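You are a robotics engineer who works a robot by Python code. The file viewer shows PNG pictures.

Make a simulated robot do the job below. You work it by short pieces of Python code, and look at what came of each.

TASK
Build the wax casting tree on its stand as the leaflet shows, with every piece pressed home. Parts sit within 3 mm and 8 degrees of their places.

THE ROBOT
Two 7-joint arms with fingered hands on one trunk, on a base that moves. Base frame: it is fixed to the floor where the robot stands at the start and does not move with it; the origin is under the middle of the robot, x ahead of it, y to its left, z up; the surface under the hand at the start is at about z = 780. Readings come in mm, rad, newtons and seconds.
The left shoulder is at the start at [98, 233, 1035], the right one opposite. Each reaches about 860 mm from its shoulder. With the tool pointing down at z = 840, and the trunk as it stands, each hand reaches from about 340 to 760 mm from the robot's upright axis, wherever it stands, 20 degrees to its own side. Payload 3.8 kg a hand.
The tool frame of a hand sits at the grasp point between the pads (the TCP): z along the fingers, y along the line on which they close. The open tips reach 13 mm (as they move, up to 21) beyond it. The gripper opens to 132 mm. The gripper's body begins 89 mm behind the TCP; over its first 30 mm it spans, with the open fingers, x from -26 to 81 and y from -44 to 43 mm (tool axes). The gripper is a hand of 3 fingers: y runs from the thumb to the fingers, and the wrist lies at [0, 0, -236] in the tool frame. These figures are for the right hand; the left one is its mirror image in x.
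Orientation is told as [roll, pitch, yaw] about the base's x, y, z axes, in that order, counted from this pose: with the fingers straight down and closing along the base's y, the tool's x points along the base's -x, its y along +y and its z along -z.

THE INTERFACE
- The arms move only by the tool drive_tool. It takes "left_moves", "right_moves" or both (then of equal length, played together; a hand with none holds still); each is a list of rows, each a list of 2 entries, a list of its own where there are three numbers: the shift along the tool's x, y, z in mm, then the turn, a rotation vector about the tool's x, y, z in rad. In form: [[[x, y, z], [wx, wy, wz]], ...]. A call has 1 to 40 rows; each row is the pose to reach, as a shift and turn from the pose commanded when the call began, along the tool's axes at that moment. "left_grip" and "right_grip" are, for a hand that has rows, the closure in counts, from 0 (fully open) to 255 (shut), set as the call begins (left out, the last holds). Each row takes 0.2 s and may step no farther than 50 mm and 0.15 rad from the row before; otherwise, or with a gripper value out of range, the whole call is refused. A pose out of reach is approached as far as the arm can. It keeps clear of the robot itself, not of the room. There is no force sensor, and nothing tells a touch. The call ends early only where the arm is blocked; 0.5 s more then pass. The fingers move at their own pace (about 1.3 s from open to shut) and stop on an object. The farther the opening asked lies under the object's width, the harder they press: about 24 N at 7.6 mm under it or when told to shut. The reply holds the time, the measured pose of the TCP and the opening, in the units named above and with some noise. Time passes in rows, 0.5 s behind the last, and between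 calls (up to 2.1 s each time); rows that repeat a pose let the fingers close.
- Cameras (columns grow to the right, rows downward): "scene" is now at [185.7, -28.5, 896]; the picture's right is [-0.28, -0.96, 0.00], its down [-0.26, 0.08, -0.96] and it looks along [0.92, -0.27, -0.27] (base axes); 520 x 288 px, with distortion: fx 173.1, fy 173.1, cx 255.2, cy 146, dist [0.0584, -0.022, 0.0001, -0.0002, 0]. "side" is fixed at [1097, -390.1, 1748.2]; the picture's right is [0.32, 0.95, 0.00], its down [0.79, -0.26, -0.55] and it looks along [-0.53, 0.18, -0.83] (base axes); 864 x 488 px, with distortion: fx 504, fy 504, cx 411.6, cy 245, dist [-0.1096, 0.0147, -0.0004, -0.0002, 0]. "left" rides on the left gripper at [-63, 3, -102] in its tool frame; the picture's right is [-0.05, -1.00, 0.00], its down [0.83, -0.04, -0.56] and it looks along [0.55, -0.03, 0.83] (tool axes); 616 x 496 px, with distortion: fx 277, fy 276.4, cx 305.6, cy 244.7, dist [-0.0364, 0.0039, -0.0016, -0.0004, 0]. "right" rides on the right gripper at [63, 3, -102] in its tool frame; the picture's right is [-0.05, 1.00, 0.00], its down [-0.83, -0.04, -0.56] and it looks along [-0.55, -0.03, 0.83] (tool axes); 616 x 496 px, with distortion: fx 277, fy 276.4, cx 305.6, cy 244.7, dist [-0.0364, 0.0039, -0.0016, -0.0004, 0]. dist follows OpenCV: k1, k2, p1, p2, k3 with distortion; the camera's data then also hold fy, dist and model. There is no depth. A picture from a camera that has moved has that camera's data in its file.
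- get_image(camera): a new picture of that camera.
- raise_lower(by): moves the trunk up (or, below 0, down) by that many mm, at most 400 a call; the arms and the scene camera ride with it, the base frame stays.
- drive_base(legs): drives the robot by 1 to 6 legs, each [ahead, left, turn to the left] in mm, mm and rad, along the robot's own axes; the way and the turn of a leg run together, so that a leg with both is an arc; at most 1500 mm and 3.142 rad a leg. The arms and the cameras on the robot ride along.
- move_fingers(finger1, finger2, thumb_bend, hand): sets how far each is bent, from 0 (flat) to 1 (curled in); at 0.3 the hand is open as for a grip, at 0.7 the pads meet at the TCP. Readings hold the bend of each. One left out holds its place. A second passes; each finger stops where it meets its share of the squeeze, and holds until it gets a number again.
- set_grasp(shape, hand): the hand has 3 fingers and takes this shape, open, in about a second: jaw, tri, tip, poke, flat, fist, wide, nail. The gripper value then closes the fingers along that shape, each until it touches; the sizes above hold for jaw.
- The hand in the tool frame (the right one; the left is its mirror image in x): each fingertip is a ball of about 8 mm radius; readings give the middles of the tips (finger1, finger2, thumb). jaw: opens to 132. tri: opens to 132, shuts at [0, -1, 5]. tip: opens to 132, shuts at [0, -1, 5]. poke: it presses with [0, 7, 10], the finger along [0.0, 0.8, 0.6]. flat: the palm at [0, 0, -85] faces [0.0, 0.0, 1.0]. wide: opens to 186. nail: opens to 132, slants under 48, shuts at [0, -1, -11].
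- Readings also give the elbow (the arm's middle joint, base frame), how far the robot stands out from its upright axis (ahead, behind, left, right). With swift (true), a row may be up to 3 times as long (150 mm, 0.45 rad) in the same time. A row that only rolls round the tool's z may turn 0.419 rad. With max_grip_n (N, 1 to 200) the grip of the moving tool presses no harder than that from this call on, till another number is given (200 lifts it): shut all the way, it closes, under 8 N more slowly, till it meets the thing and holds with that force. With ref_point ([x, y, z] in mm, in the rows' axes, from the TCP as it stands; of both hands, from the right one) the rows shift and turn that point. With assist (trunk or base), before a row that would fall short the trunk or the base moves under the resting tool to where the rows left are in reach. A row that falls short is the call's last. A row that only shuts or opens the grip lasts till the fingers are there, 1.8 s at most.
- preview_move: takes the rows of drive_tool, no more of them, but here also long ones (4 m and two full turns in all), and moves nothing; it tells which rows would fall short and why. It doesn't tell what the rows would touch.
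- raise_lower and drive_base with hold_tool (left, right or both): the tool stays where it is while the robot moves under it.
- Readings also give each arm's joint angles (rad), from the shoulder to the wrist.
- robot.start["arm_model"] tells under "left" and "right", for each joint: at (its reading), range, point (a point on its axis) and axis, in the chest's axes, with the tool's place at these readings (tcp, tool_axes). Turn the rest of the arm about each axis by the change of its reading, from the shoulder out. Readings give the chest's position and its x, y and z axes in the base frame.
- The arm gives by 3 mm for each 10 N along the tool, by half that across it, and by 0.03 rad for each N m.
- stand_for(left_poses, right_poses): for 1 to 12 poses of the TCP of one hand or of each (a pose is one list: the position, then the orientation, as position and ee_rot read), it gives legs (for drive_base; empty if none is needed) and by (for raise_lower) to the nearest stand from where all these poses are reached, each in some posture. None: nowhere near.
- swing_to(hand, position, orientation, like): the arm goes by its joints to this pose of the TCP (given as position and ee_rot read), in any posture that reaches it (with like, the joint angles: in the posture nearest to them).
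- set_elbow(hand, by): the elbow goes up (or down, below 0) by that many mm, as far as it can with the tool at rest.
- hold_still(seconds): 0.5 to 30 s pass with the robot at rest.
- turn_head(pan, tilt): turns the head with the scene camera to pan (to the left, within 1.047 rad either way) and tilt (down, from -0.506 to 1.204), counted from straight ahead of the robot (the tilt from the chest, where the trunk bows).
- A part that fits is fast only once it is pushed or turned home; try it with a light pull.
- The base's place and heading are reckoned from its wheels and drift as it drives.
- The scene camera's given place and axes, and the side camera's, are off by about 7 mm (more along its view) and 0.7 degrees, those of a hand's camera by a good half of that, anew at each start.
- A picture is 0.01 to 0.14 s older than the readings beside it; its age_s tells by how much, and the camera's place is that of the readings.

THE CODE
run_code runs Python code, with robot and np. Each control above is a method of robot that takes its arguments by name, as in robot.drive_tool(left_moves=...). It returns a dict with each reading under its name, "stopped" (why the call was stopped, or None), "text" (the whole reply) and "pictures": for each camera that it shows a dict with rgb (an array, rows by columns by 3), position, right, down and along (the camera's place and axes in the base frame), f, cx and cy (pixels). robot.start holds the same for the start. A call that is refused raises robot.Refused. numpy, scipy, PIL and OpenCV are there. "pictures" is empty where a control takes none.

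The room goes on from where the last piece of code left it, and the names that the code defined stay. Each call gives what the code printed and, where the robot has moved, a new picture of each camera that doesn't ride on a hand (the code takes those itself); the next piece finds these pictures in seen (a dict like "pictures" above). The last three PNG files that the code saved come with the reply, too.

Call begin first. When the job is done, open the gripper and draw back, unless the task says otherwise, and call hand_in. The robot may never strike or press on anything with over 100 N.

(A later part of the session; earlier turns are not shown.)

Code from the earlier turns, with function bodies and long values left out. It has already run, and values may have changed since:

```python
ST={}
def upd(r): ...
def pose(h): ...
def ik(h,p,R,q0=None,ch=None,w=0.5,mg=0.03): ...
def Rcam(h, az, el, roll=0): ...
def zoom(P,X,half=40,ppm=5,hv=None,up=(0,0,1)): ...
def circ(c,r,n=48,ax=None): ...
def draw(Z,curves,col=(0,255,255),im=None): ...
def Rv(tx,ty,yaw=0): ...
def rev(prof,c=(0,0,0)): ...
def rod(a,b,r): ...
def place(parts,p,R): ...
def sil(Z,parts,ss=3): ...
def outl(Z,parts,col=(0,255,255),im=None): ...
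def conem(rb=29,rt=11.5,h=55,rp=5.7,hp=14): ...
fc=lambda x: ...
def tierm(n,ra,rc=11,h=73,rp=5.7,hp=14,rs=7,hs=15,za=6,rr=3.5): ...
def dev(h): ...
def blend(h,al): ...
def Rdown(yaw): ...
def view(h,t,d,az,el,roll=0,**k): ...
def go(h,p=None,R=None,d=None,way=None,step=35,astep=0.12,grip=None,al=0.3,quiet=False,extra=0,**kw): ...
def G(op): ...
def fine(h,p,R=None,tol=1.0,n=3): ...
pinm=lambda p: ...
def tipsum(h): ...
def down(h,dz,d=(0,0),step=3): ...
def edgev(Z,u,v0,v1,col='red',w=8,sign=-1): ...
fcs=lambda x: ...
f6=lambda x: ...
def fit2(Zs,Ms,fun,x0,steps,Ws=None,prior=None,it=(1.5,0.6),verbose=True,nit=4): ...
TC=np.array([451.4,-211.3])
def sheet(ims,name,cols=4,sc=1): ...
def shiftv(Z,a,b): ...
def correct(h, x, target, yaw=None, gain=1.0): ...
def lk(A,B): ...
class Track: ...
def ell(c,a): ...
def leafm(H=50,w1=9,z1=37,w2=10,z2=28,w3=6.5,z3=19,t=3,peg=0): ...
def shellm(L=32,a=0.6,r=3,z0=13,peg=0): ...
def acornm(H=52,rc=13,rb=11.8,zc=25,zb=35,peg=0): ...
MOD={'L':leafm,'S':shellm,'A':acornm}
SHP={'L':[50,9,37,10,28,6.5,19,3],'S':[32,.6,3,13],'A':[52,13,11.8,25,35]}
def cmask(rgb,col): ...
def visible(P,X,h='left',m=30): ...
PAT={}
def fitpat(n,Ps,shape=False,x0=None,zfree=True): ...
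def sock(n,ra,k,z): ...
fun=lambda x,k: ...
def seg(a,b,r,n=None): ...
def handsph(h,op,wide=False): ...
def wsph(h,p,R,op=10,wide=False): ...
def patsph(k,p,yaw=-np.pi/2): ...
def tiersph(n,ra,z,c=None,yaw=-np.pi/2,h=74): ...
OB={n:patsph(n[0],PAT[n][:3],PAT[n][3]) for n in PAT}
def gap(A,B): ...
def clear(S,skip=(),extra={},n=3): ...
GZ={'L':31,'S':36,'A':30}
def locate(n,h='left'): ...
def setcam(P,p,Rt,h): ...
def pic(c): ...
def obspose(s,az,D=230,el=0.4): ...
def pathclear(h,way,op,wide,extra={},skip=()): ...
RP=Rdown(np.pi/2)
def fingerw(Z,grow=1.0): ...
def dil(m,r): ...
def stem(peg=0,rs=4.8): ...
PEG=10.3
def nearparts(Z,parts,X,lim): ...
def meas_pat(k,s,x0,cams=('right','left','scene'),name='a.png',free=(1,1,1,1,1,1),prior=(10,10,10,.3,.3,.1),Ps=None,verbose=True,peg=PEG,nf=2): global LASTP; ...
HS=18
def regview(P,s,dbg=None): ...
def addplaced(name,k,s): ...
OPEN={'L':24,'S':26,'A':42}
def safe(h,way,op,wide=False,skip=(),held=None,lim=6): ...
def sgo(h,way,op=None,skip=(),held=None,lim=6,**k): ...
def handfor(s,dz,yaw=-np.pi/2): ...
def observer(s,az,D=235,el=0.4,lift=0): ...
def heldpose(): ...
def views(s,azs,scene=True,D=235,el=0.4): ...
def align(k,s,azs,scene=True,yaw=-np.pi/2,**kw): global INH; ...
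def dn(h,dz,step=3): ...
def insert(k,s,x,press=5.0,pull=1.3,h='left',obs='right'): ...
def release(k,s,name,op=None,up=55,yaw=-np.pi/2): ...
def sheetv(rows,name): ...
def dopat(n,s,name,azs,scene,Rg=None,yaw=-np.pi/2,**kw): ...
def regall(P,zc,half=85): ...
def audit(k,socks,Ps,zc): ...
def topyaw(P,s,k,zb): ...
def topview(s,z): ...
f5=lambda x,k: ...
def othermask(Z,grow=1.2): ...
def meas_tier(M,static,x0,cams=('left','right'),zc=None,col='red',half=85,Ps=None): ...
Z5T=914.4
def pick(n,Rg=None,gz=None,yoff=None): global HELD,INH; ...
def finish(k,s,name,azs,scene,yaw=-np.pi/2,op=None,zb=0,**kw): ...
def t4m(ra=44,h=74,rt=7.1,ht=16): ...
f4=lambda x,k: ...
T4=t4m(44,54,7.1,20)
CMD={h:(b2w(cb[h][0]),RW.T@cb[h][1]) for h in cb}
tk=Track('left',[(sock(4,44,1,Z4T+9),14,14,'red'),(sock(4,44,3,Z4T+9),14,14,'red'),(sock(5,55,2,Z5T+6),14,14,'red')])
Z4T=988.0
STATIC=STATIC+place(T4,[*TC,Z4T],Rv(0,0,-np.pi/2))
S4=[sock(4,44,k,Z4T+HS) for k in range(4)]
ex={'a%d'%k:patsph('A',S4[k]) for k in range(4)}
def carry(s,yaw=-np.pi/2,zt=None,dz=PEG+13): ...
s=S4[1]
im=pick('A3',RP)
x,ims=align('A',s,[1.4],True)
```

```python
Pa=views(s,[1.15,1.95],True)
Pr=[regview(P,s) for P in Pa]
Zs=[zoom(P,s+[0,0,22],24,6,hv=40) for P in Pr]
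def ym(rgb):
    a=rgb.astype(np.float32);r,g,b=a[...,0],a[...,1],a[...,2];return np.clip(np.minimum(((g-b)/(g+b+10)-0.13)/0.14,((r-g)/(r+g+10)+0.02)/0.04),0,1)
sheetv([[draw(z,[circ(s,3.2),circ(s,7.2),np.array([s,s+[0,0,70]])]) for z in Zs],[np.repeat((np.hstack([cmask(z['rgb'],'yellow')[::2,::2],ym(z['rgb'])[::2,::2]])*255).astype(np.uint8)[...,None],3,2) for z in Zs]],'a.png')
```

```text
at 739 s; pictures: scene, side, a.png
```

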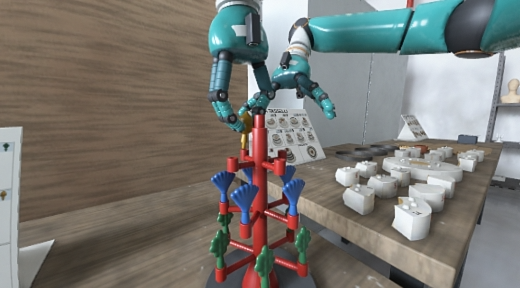

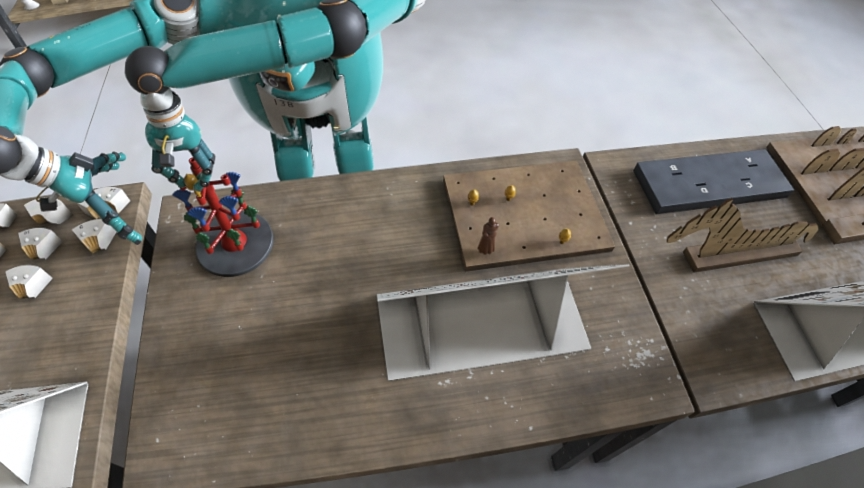

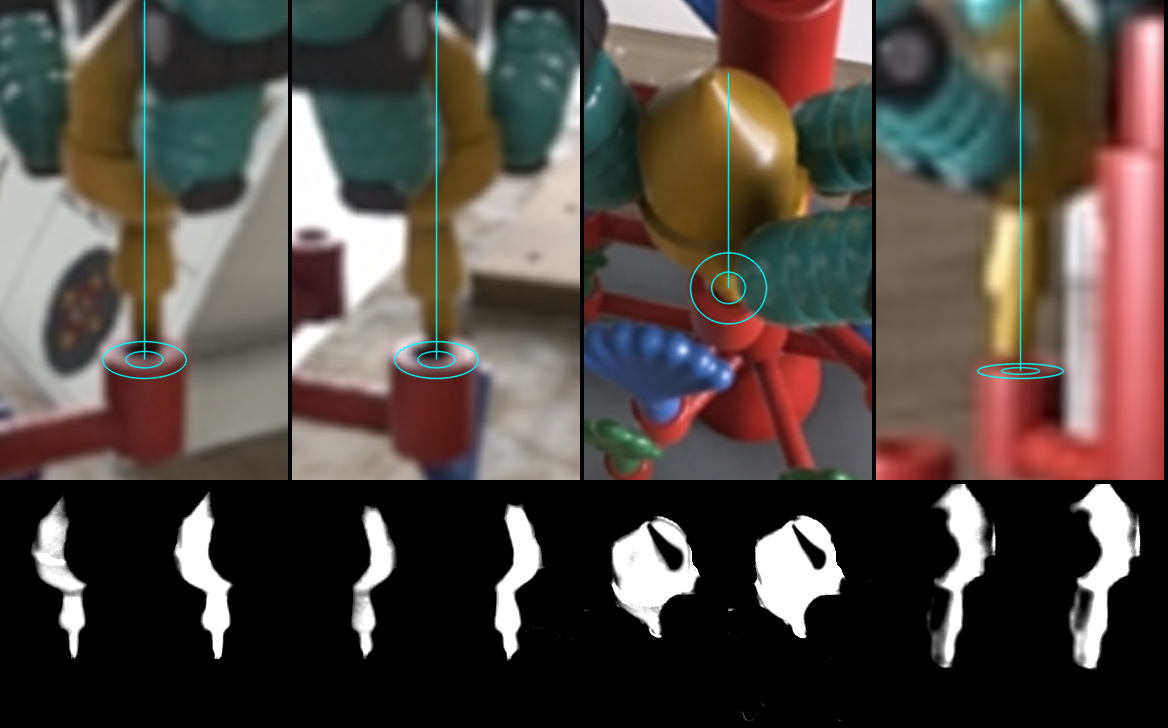

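```python
_cm=cmask
def cmask(rgb,col):
    if col!='yellow':return _cm(rgb,col)
    a=rgb.astype(np.float32);r,g,b=a[...,0],a[...,1],a[...,2]
    return np.clip(np.minimum(np.maximum(((g-b)/(g+b+10)-0.14)/0.14,(g-b-28)/22),((r-g)/(r+g+10)+0.02)/0.04),0,1)
SHP['A']=[52,12.9,11.9,25,35]
x,ims=meas_pat('A',s,heldpose(),Ps=Pa,prior=(3,3,3,.1,.1,.05),name='b.png')
p,R=pose('left');INH=(R.T@(x[:3]-p),R.T@Rv(*x[3:6]))
x,ims=align('A',s,[1.15,1.95],True);sheet(ims,'a.png',5)
```

```text
tip-socket [0.34 0.99 3.74] collar [ 0.1   0.45 14.02] lean deg [-1.3 -3. ] yaw 179.9 [-0.4 -0.9 -0.1  0.4]
  tip-socket [0.68 0.74 3.28] collar [ 0.5   0.17 13.56] lean deg [-1.  -3.2] yaw 179.9 [-1.1 -0.6 -0.3  1. ]
l cmd [ 493.9 -212.3 1054.5] dev [0.8 0.7 0.1] [ 4. -2. -1.] open 16.6 q [ 2.17  0.21 -1.35  1.13 -1.27  1.46 -0.19]
  tip-socket [-0.62  0.48  5.37] collar [-0.52  0.51 15.67] lean deg [0.6 0.2] yaw 179.9 [-0.4 -0.7 -0.1  0.6]
  tip-socket [ 0.62 -0.3   4.5 ] collar [ 0.58 -0.34 14.8 ] lean deg [-0.2 -0.2] yaw 179.9 [-1.3 -0.5  0.   1.2]
at 746 s; pictures: scene, side, b.png, a.png
```

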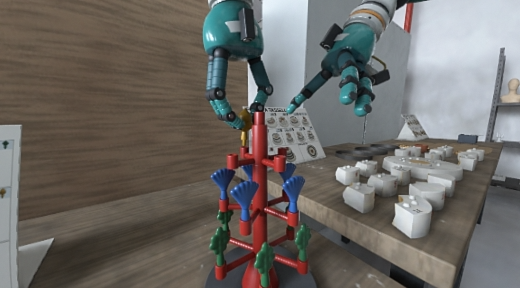

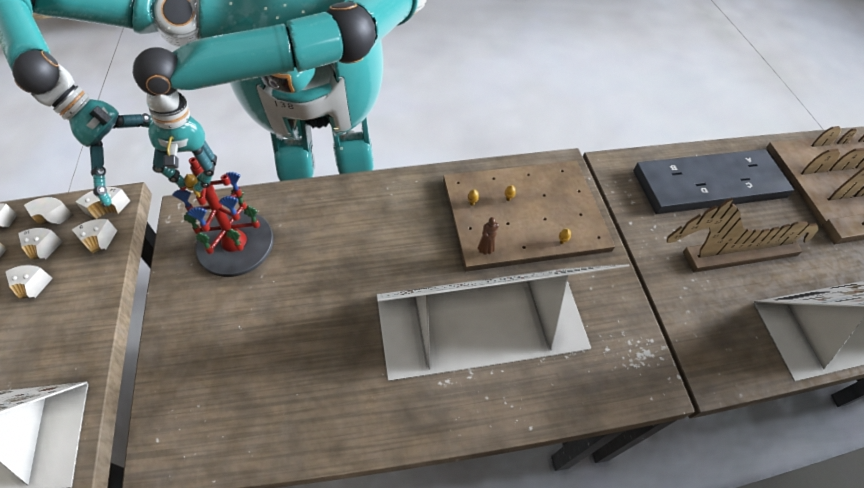

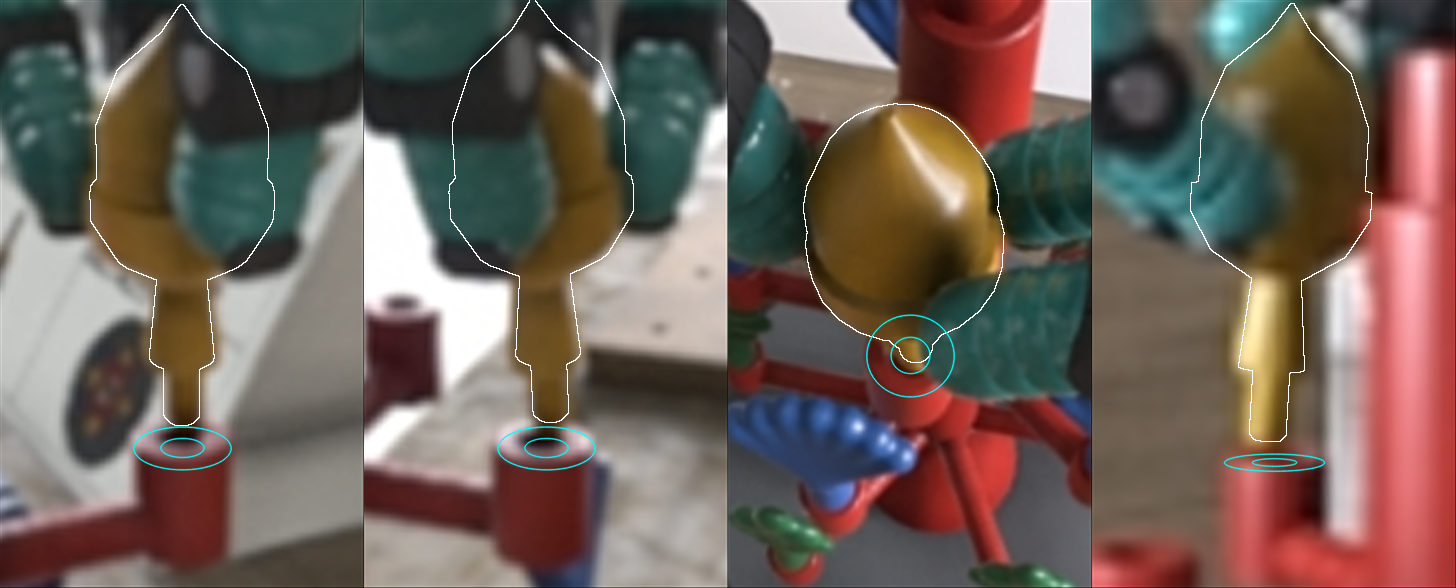

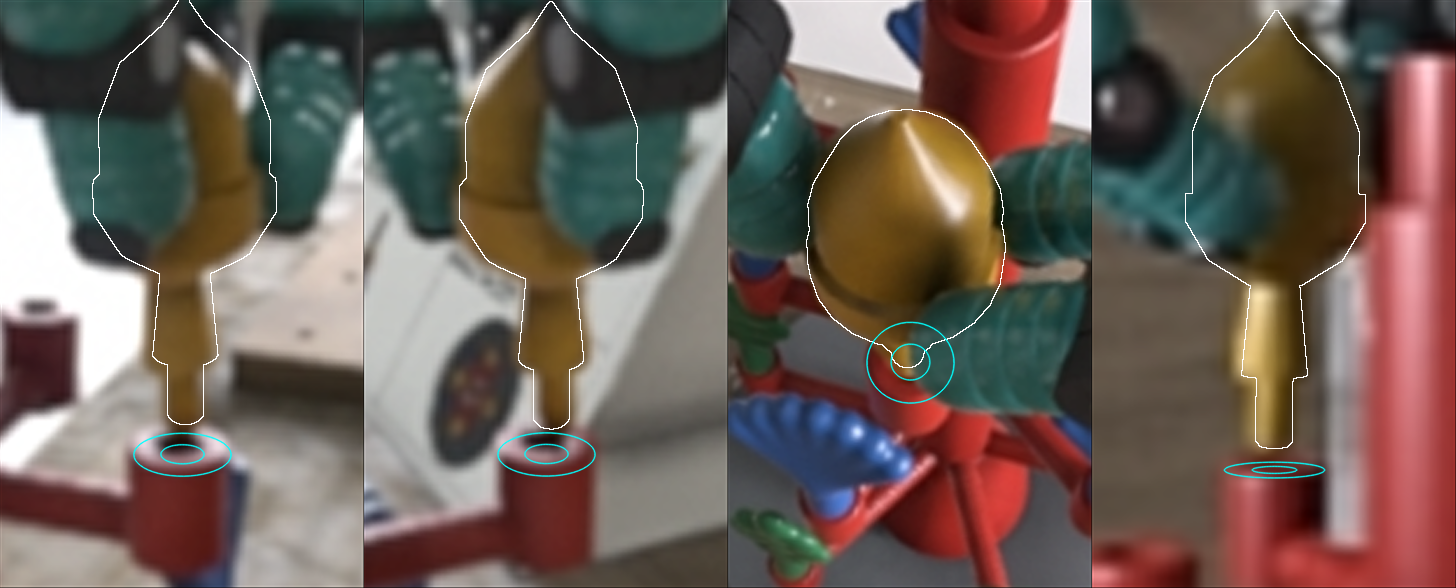

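```python
go('left',d=[-0.5,0.1,0],al=0,quiet=True)
i1=insert('A',s,x,pull=1.7);i2=release('A',s,'a1',op=32,up=60);sheetv([i1+i2],'a.png')
```

```text
give [ 0.3  0.5  1.8  1.9  4.5  6.  -0.1  6.5  1. ] rise on pull 0.07, end -0.33
at 756 s; pictures: scene, side, a.png
```

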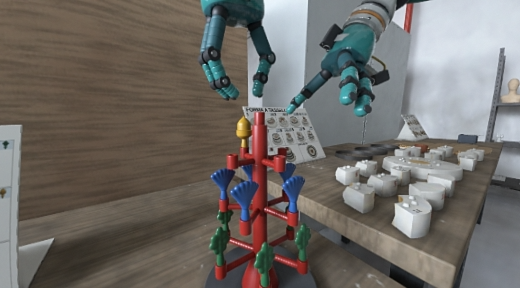

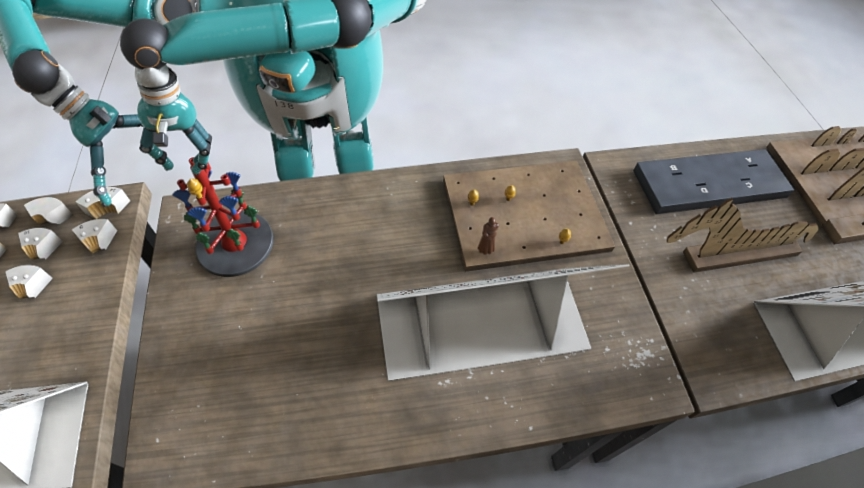

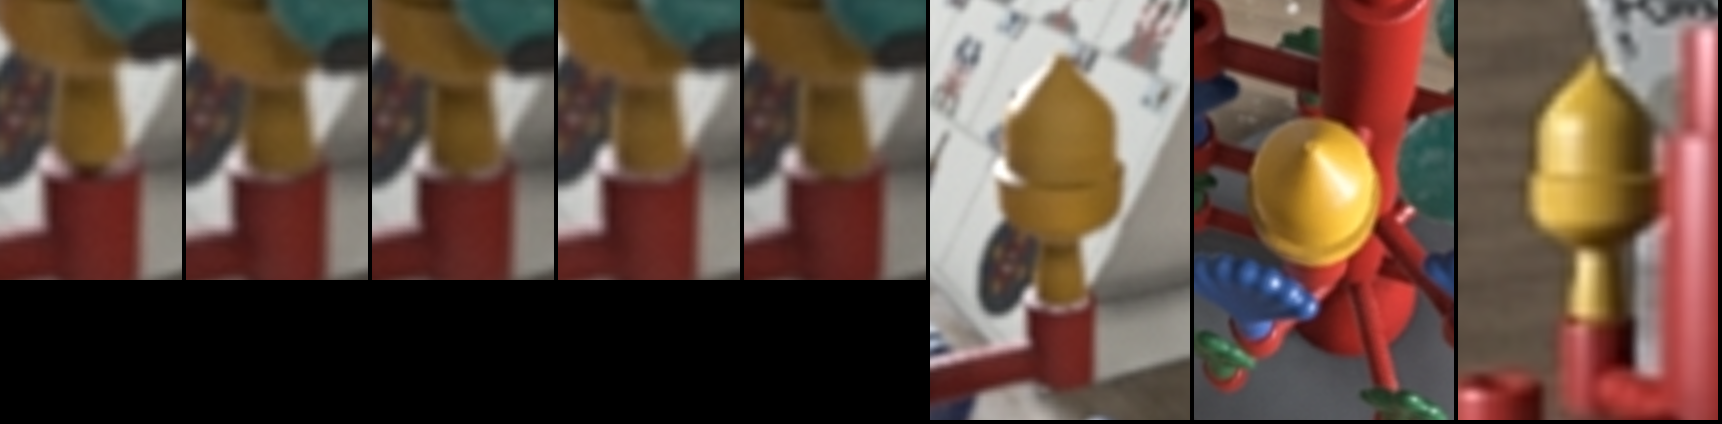

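```python
def acornm(H=53,rc=12.7,rb=11.4,zc=29,zb=38,peg=0):
    return stem(peg)+rev([(4,14,rc*.72,16.5),(rc*.72,16.5,rc*.97,21),(rc*.97,21,rc,zc),(rb,zc,rb,zb),(rb,zb,rb*.72,zb+(H-zb)*.45),(rb*.72,zb+(H-zb)*.45,2.5,H-3.5),(2.5,H-3.5,0.5,H)])
MOD['A']=acornm;SHP['A']=[53,12.7,11.4,29,38];GZ['A']=33
s=S4[2]
for az,D in((1.1,250),(1.1,275),(2.02,250)):
    po,Rt=obspose(s,az,D);print(az,D,ik('right',po,Rt),clear(wsph('right',po,Rt,0,True),extra={'h':wsph('left',s+[0,0,38],RP,18)},n=2))
sgo('left',[(CMD['left'][0]+[0,0,15],CMD['left'][1]),([470,-60,1115],Rdown(0.3)),([450,150,1060],RP)],quiet=True,lim=4)
im=pick('A4',RP);sheet([im],'b.png');observer(s,2.02,D=250,lift=10);carry(s)
x,ims=align('A',s,[2.02],True,D=250);sheet(ims,'a.png',5)
```

```text
1.1 250 (array([ 1.166,  2.192, -0.782,  2.4  ,  2.39 , -0.862, -2.2  ]), np.float64(0.0008209724532614975)) [('h', 91), ('t4', 92)]
1.1 275 (array([ 1.231,  2.281, -0.869,  2.383,  2.483, -0.904, -2.331]), np.float64(0.0011259029138890183)) [('h', 110), ('t4', 111)]
2.02 250 (array([ 1.438,  1.4  , -0.865,  1.592,  2.245, -1.7  , -2.938]), np.float64(0.0031653154070861614)) [('a1', 88), ('t4', 99)]
 seen [556.86 537.98 801.    -1.57] prior [555.5  539.86 801.    -1.57]
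 fine l [557.1 538.7 838.7] err [-0.4 -0.2 -0.3] [ 0.    -0.002  1.57 ]
 off [-0.76 -0.16  0.  ]
l cmd [557.3 538.1 839.1] dev [-0.3  0.6  0.1] [ 2. -0. -1.] open 13.6 q [ 1.48  1.43 -1.7   1.12 -1.19  1.13 -0.07]
l cmd [557.3 538.1 910.2] dev [-1.   1.3  0.3] [ 2. -0. -1.] open 10.6 q [ 1.65  1.52 -1.73  1.19 -1.2   1.27 -0.05]
 opening 10.6 inhand [ 0.1  2.  38.2]
 fine l [ 451.4 -167.  1066.9] err [-2.   0.3 -0.6] [-0.001 -0.002  1.57 ]
  tip-socket [-3.5   0.54 10.42] collar [-3.05  0.48 20.71] lean deg [ 2.5 -0.3] yaw -90.0 [-1.2 -0.8  1. ]
l cmd [ 453.8 -166.8 1060.8] dev [-1.2 -1.   0.4] [-3.  5.  1.] open 10.7 q [ 2.27  0.31 -1.49  1.35 -1.12  1.44  1.48]
  tip-socket [-0.79  1.16  3.67] collar [-0.52  0.99 13.96] lean deg [ 1.5 -0.9] yaw -89.9 [-0.9 -0.   0.5]
l cmd [ 453.2 -167.1 1061.7] dev [-1.6  1.8  0.6] [-8. -0.  2.] open 10.7 q [ 2.28  0.33 -1.49  1.4  -1.15  1.41  1.51]
  tip-socket [ 1.83 -1.    5.48] collar [ 1.2  -0.52 15.75] lean deg [-3.5  2.6] yaw -89.9 [-1.4 -0.6  0.8]
l cmd [ 454.5 -168.5 1060.8] dev [-0.4  0.6  1.5] [ 3. -2.  2.] open 10.7 q [ 2.27  0.28 -1.49  1.28 -1.1   1.49  1.44]
  tip-socket [0.64 0.14 4.76] collar [ 0.86 -0.04 15.05] lean deg [ 1.2 -1. ] yaw -89.9 [-0.7 -1.   0.9]
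at 781 s; pictures: scene, side, b.png, a.png
```

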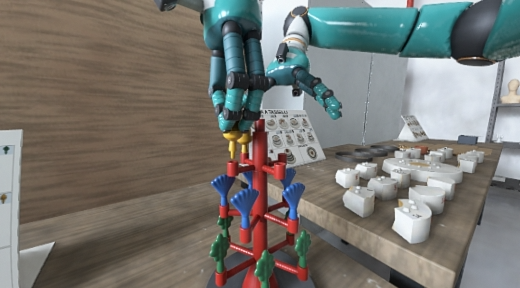

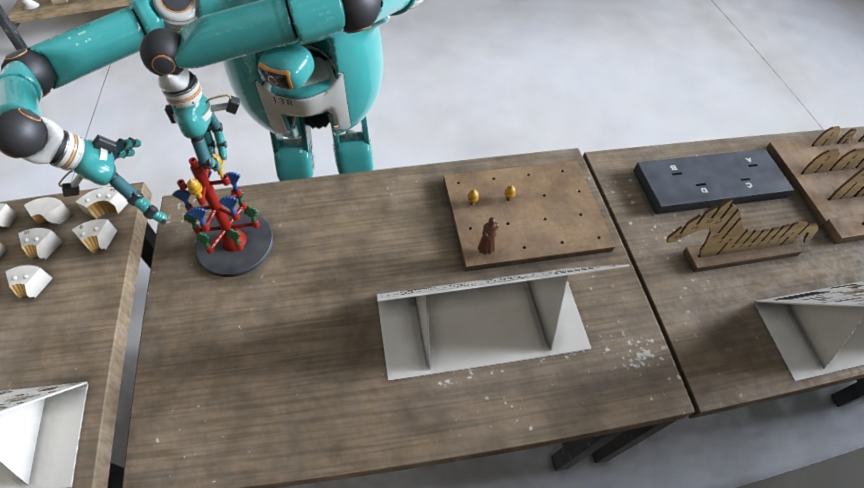

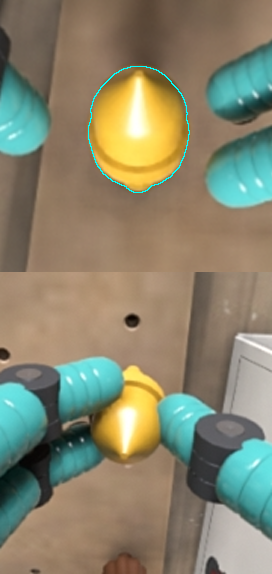

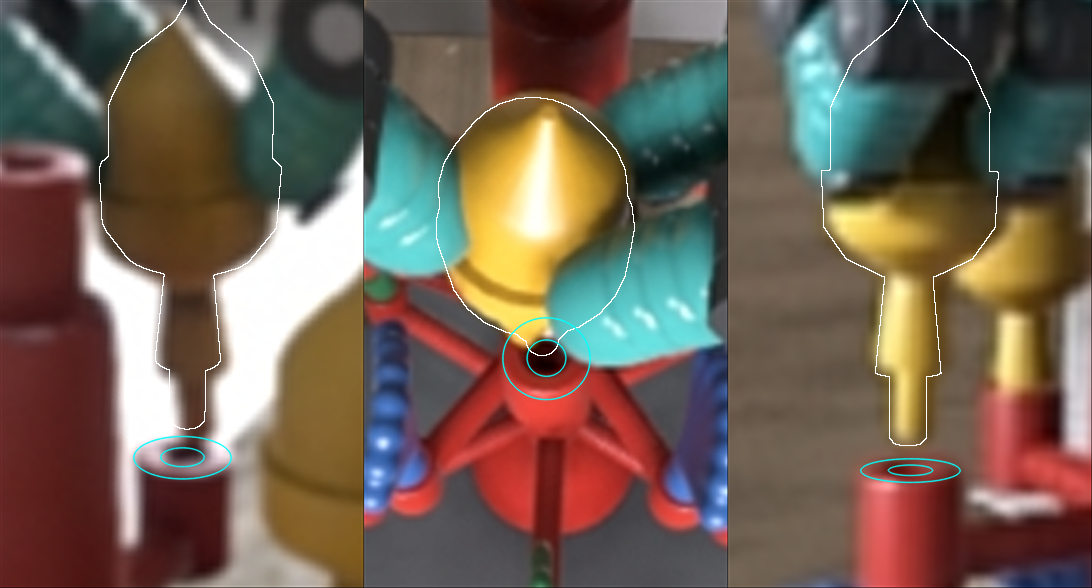

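```python
print(ST['left_opening'],ST['left_fingertips'])
Pa=views(s,[1.1],True,D=250)
x,ims=meas_pat('A',s,[s[0]+1.7,s[1],s[2]+15,-0.05,0,-1.57],Ps=Pa,prior=(3,3,3,.1,.1,.05),name=None)
Zs=[zoom(regview(P,s),s+[0,0,25],26,7,hv=42) for P in Pa]
sheetv([ims+[np.repeat((cmask(z['rgb'],'yellow')*200+55*fingerw(z))[::2,::2].astype(np.uint8)[...,None],3,2) for z in Zs]],'a.png')
```

```text
10.7 [[-11.8, 11.6, 4.9], [11.9, 16.2, 4.8], [0.3, -13.1, 4.1]]
  tip-socket [2.75 0.5  3.28] collar [ 2.34  0.24 13.56] lean deg [-2.3 -1.5] yaw -90.0 [-0.3 -0.7  0.2]
at 783 s; pictures: scene, side, a.png
```

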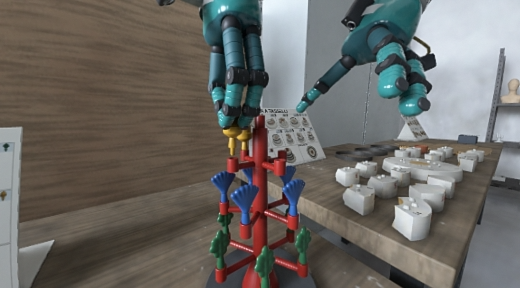

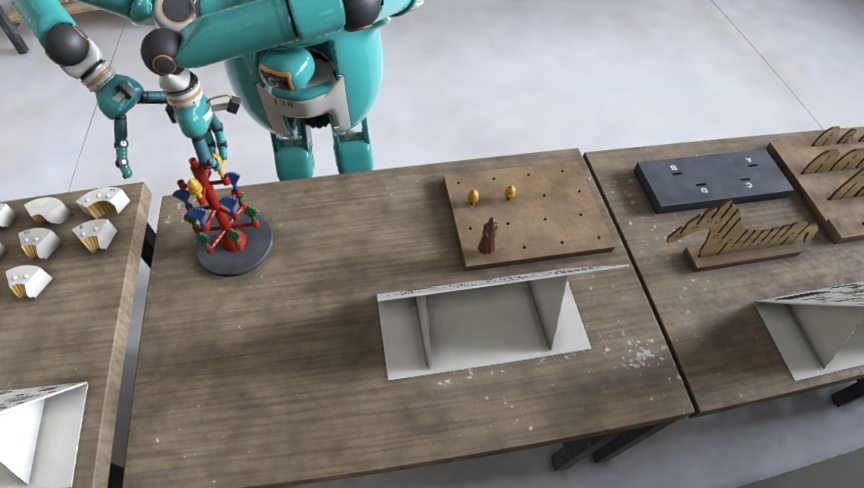

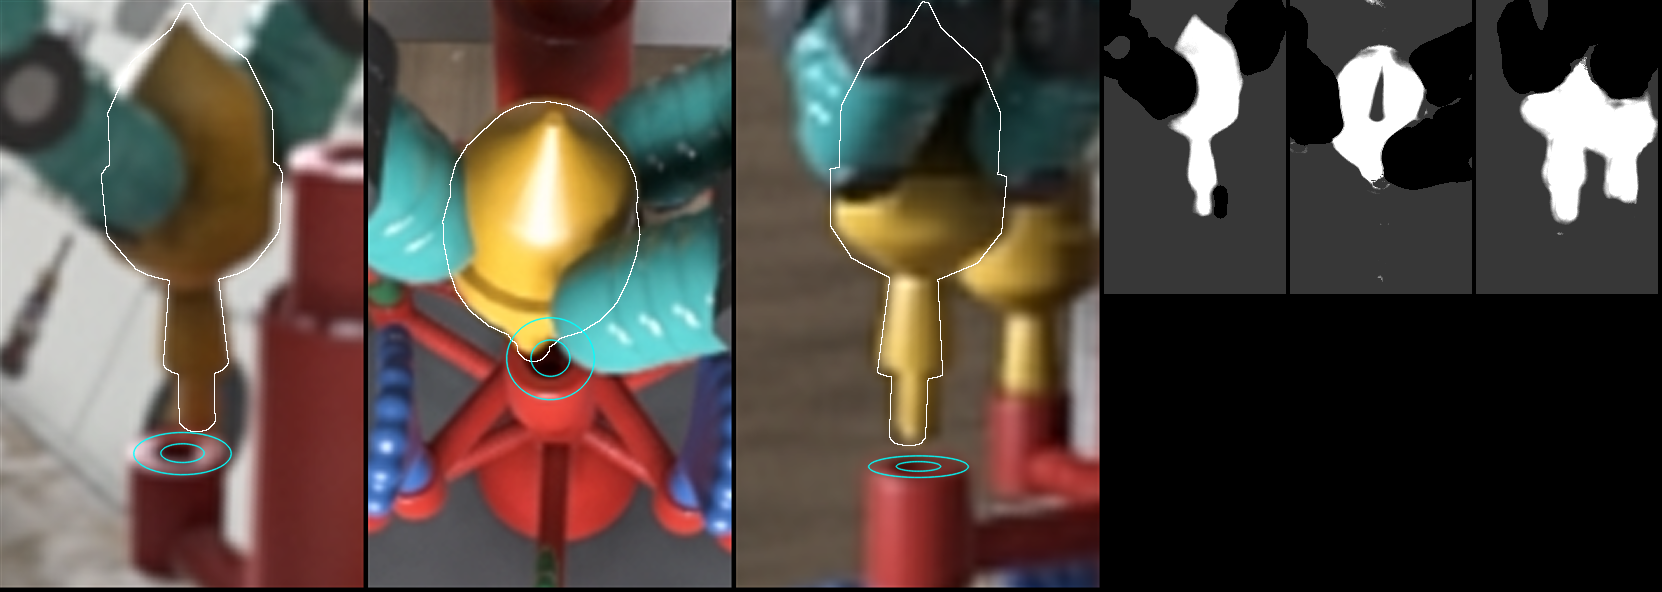

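```python
p,R=pose('left');INH=(R.T@(x[:3]-p),R.T@Rv(*x[3:6]))
x,ims=align('A',s,[1.1],True,D=250);sheet(ims,'a.png',5)
```

```text
tip-socket [2.63 0.36 3.1 ] collar [ 2.26  0.1  13.39] lean deg [-2.  -1.4] yaw -89.9 [-0.5 -0.7  0.2]
l cmd [ 453.7 -167.5 1062.2] dev [-0.6  0.9 -0.3] [-1. -4. -1.] open 10.7 q [ 2.29  0.3  -1.49  1.29 -1.06  1.48  1.43]
  tip-socket [ 1.16 -1.08  4.4 ] collar [ 1.02 -0.88 14.69] lean deg [-0.8  1.1] yaw -90.1 [-0.1 -0.9  0.4]
  tip-socket [ 0.29 -0.32  5.37] collar [ 0.19 -0.17 15.67] lean deg [-0.5  0.9] yaw -90.1 [-0.1 -1.   0.8]
at 784 s; pictures: scene, side, a.png
```

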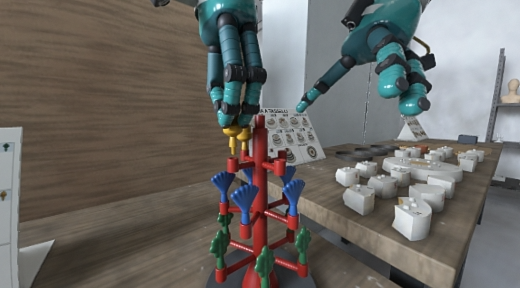

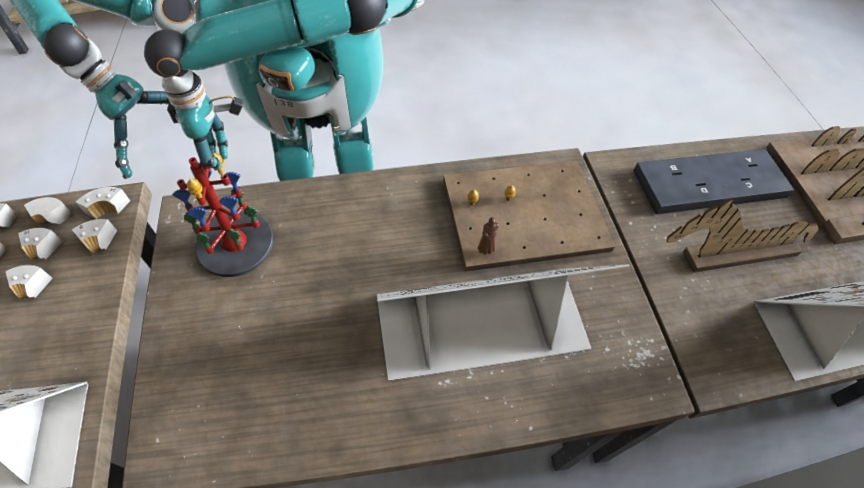

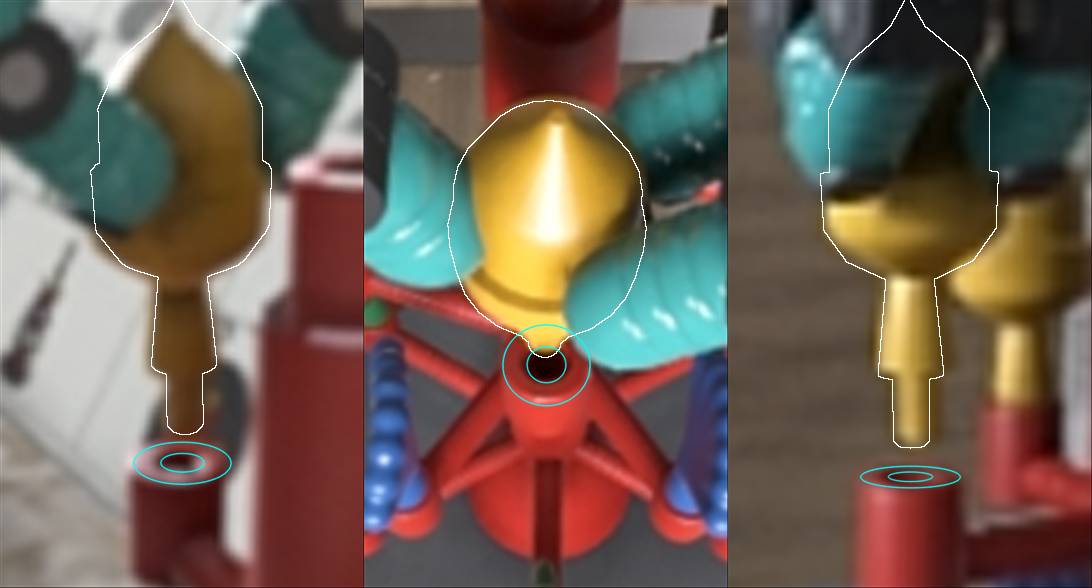

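```python
go('left',d=[-0.3,0.2,0],al=0,quiet=True)
i1=insert('A',s,x,pull=1.7);i2=release('A',s,'a2',op=32,up=60);sheetv([i1+i2],'a.png')
```

```text
give [ 0.8  0.2  0.4  1.2  4.3  6.  -2.   6.6 -0.5] rise on pull 0.76, end 1.02
at 794 s; pictures: scene, side, a.png
```

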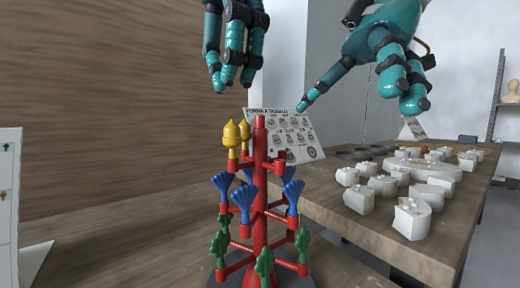

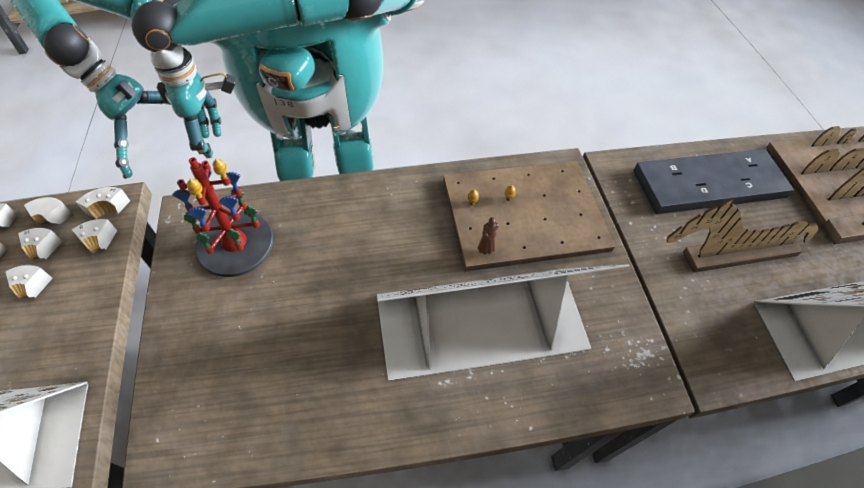

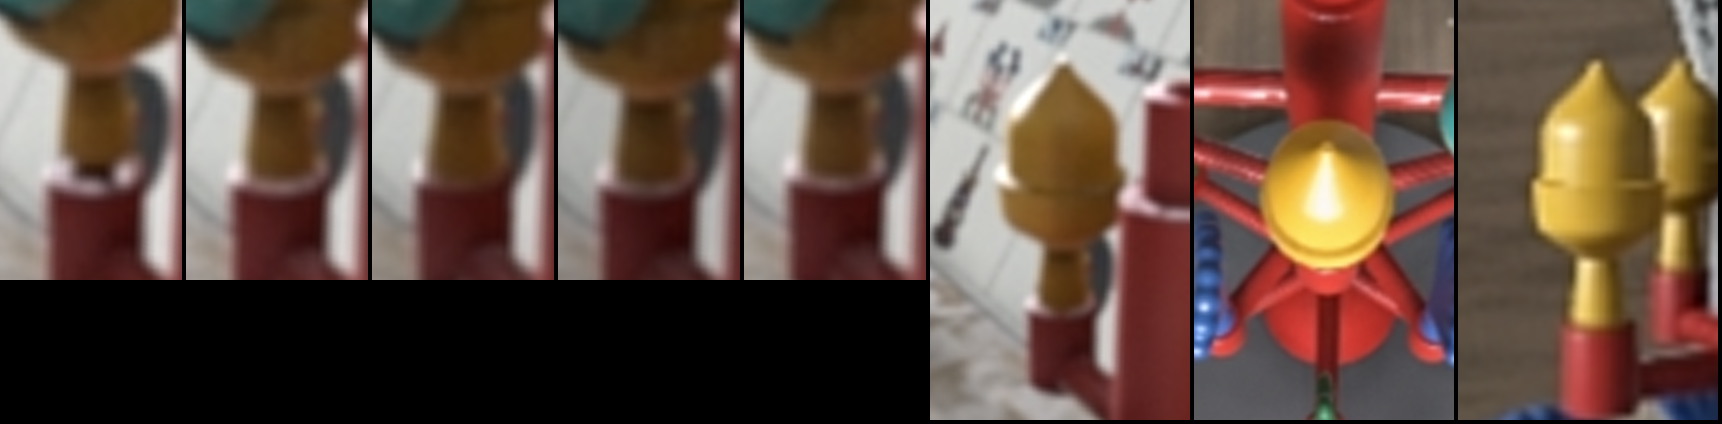

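```python
GZ['A']=28
s=S4[0]
sgo('left',[([451,-60,1105],RP),([450,150,1060],RP)],quiet=True,lim=4)
im=pick('A2',RP);sheet([im],'b.png');observer(s,1.2,D=230,lift=10);carry(s,zt=1135)
x,ims=align('A',s,[1.2],True,D=230);sheet(ims,'a.png',5)
```

```text
seen [417.07 444.87 801.    -1.57] prior [418.72 446.43 801.    -1.57]
 fine l [418.6 444.7 834.1] err [-0.6 -0.9  0.1] [-0.001  0.001  1.569]
 off [-0.13 -0.8  -0.  ]
l cmd [419.8 445.7 833.6] dev [-1.4 -0.9  0.7] [-1. -1. -3.] open 19.0 q [ 1.54  1.78 -1.83  1.96 -1.51  0.95  0.46]
l cmd [419.8 445.7 904.6] dev [-0.1 -1.8  0.2] [-1. -1. -3.] open 19.8 q [ 1.62  1.88 -1.72  2.01 -1.43  1.15  0.41]
 opening 19.8 inhand [ 0.9  1.3 33.3]
 fine l [ 452.4 -254.  1061.7] err [-0.3  0.4 -0.9] [-0.002  0.002  1.571]
  tip-socket [ 0.93 -1.45 13.12] collar [ 0.82 -1.19 23.41] lean deg [-0.6  1.5] yaw -89.9 [ 0.9  1.8 -3.1]
l cmd [ 452.1 -253.9 1053.8] dev [-0.1  0.  -0.1] [3. 2. 1.] open 16.9 q [ 2.3  -0.07 -1.45  0.76 -1.11  1.6   1.3 ]
  tip-socket [0.17 1.55 4.17] collar [ 0.19  1.12 14.46] lean deg [ 0.1 -2.4] yaw -89.9 [ 0.7  2.  -3.1]
l cmd [ 451.9 -253.6 1054.1] dev [ 0.6 -0.1 -0.8] [ 1.  0. -0.] open 16.9 q [ 2.28 -0.02 -1.44  0.85 -1.11  1.55  1.34]
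  tip-socket [ 0.86 -0.29  4.14] collar [ 0.84 -0.13 14.44] lean deg [-0.1  0.9] yaw -90.0 [ 0.5  1.8 -2.7]
  tip-socket [-0.3   0.04  4.94] collar [-0.33  0.23 15.24] lean deg [-0.2  1.1] yaw -90.0 [ 0.7  1.5 -2.9]
at 816 s; pictures: scene, side, b.png, a.png
```

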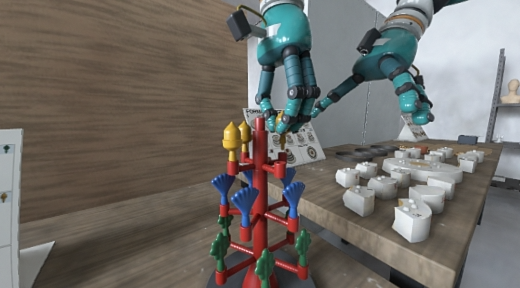

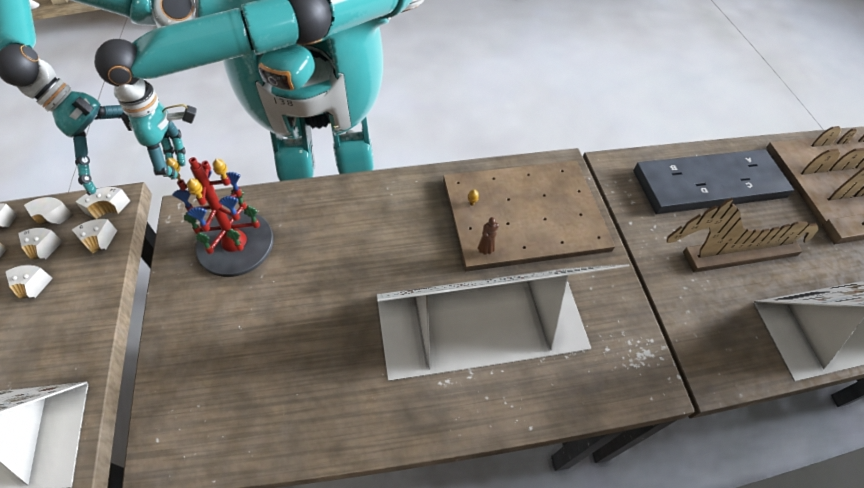

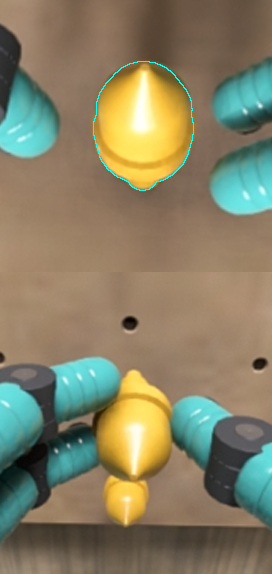

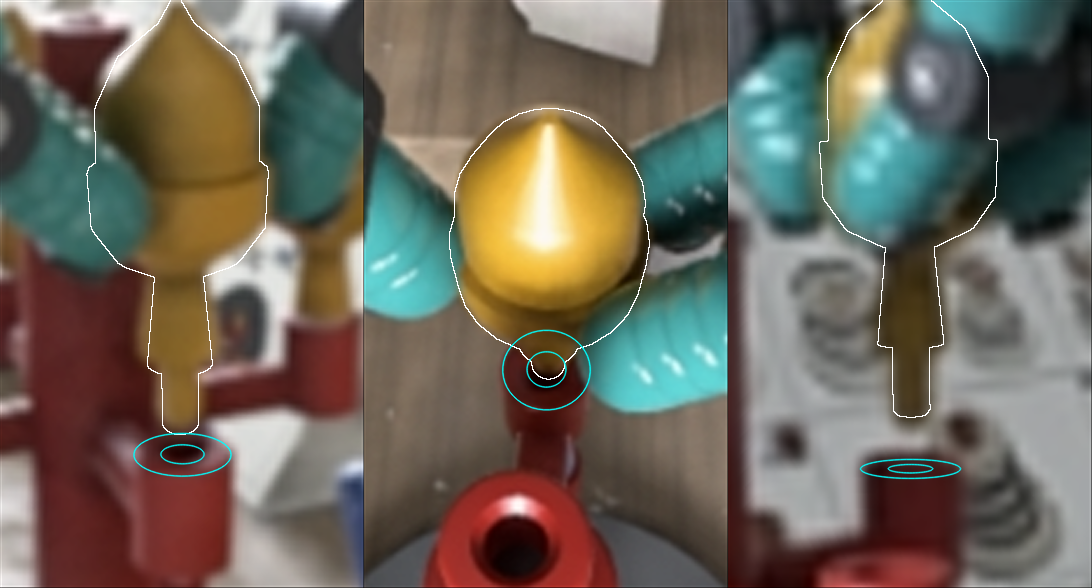

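```python
go('left',d=[0.45,0,0],al=0,quiet=True)
i1=insert('A',s,x,pull=1.7);i2=release('A',s,'a0',op=32,up=62);sheetv([i1+i2],'b.png')
s=S4[3]
sgo('left',[(CMD['left'][0]+[0,0,12],CMD['left'][1]),([440,-60,1115],RP),([450,150,1060],RP)],quiet=True,lim=4)
im=pick('A1',RP);observer(s,1.3,D=235,lift=10);carry(s,yaw=-np.pi)
x,ims=align('A',s,[1.3,1.75],True,D=235);sheet(ims+[im],'a.png',5)
```

```text
give [-0.5  0.4 -0.1  1.1  1.3  3.7 -0.4  4.1  1.5] rise on pull 0.27, end -0.03
 seen [420.09 354.99 801.    -1.57] prior [420.95 356.93 801.    -1.57]
 fine l [421.  354.  833.6] err [-0.8 -2.  -0.4] [0.002 0.    1.57 ]
 off [0.12 0.29 0.  ]
l cmd [422.  356.1 833.9] dev [-1.1 -1.7 -0.3] [-3. -0. -0.] open 20.1 q [ 1.45  1.63 -1.68  2.1  -1.65  1.03  0.8 ]
l cmd [422.  356.1 904.9] dev [-0.8  0.   0.7] [-3. -0. -0.] open 18.6 q [ 1.55  1.74 -1.58  2.16 -1.5   1.2   0.74]
 opening 18.6 inhand [ 0.2  1.  32.6]
 fine l [ 408.1 -212.5 1061.1] err [ 0.5 -0.1 -0.8] [ 0.004  0.    -0.001]
  tip-socket [-2.79  3.95 11.52] collar [-2.29  3.44 21.8 ] lean deg [ 2.8 -2.8] yaw 180.0 [ 0.1 -2.3  1.1  0.7]
l cmd [ 408.3 -213.8 1054.2] dev [-0.7  0.6 -0.7] [ 2.  2. -0.] open 18.7 q [ 2.18  0.18 -1.33  1.36 -1.27  1.49  0.07]
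  tip-socket [0.36 0.7  3.04] collar [ 0.15  0.52 13.33] lean deg [-1.2 -1. ] yaw 180.0 [-2.6 -0.2  1.1  1.3]
l cmd [ 408.9 -213.7 1055.7] dev [-0.6 -1.6 -0. ] [ 2.  3. -1.] open 18.7 q [ 2.17  0.19 -1.32  1.35 -1.26  1.48  0.05]
  tip-socket [0.36 0.11 4.69] collar [ 0.32  0.15 14.99] lean deg [-0.3  0.2] yaw 179.9 [-0.2 -2.5  0.6  1.3]
at 854 s; pictures: scene, side, b.png, a.png
```

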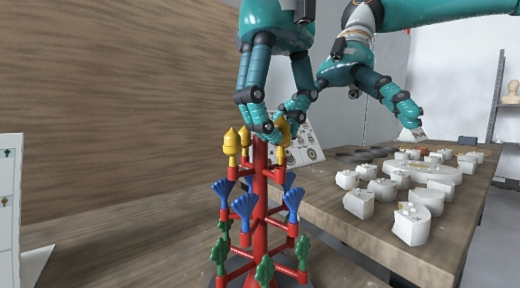

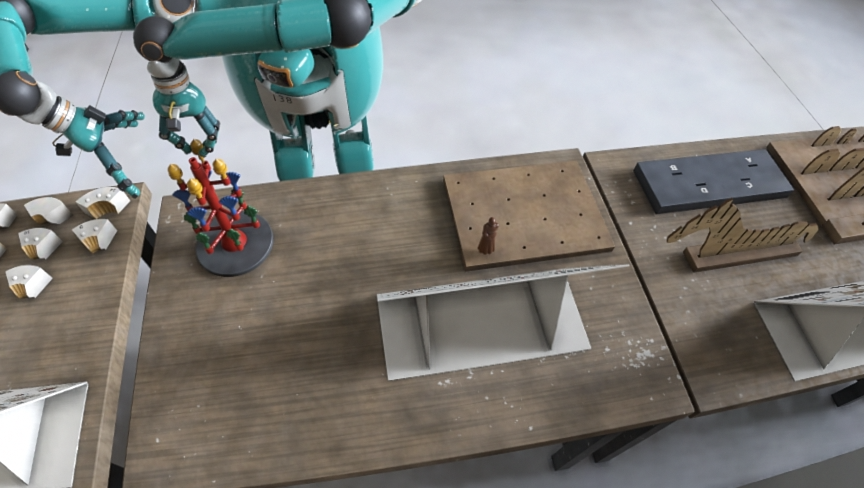

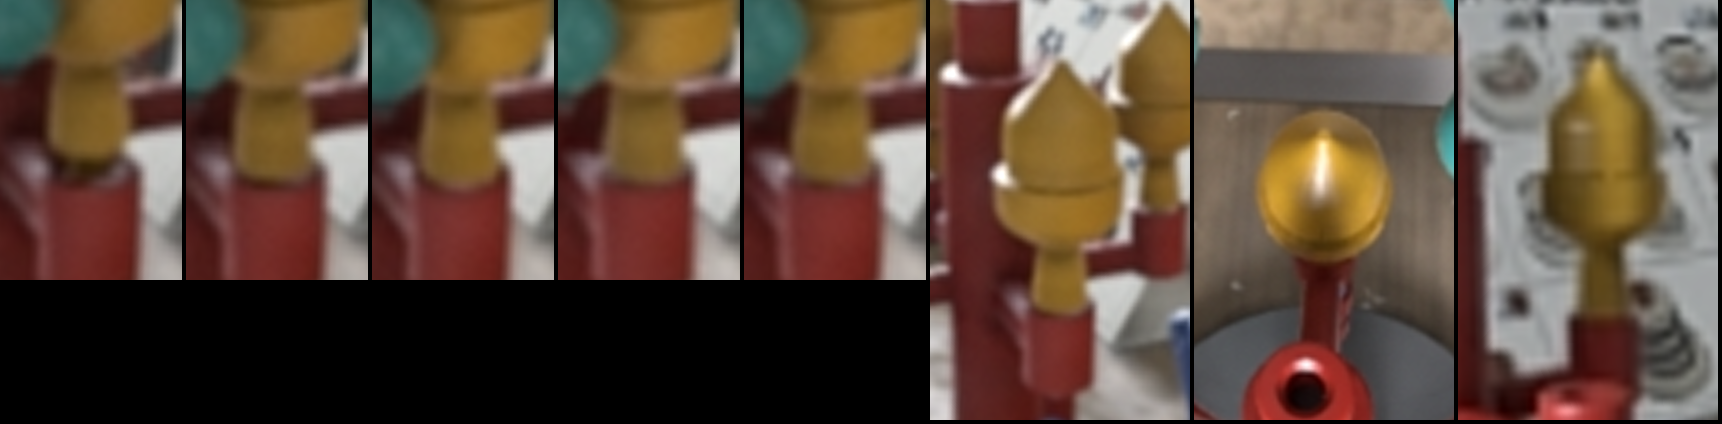

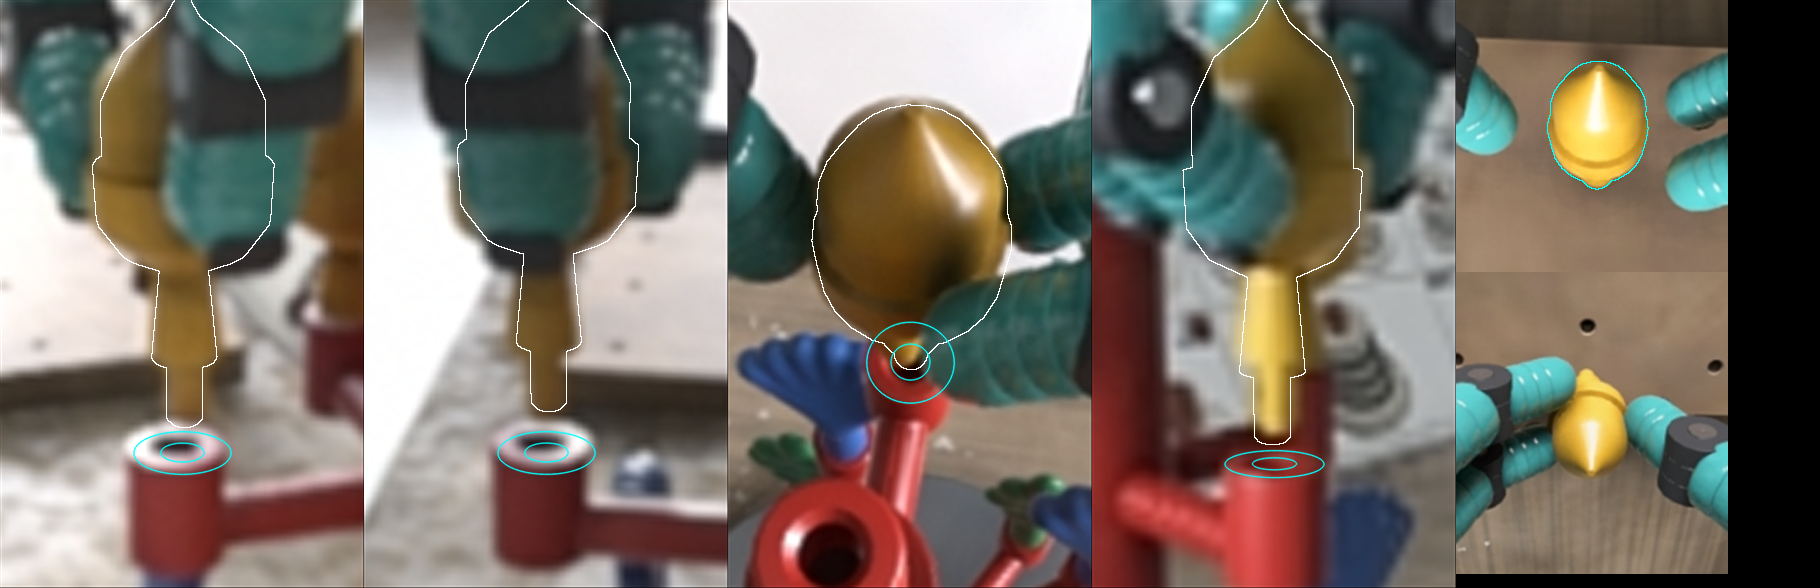

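```python
go('left',d=[-0.9,0,0],al=0,quiet=True);x[2]+=0.7
i1=insert('A',s,x,pull=1.7);i2=release('A',s,'a3',op=32,up=62);sheetv([i1+i2],'a.png')
```

```text
give [ 1.3 -1.8 -1.1  0.8  2.8  3.8 -0.1  3.6 -0.5] rise on pull 0.67, end 0.57
at 863 s; pictures: scene, side, a.png
```

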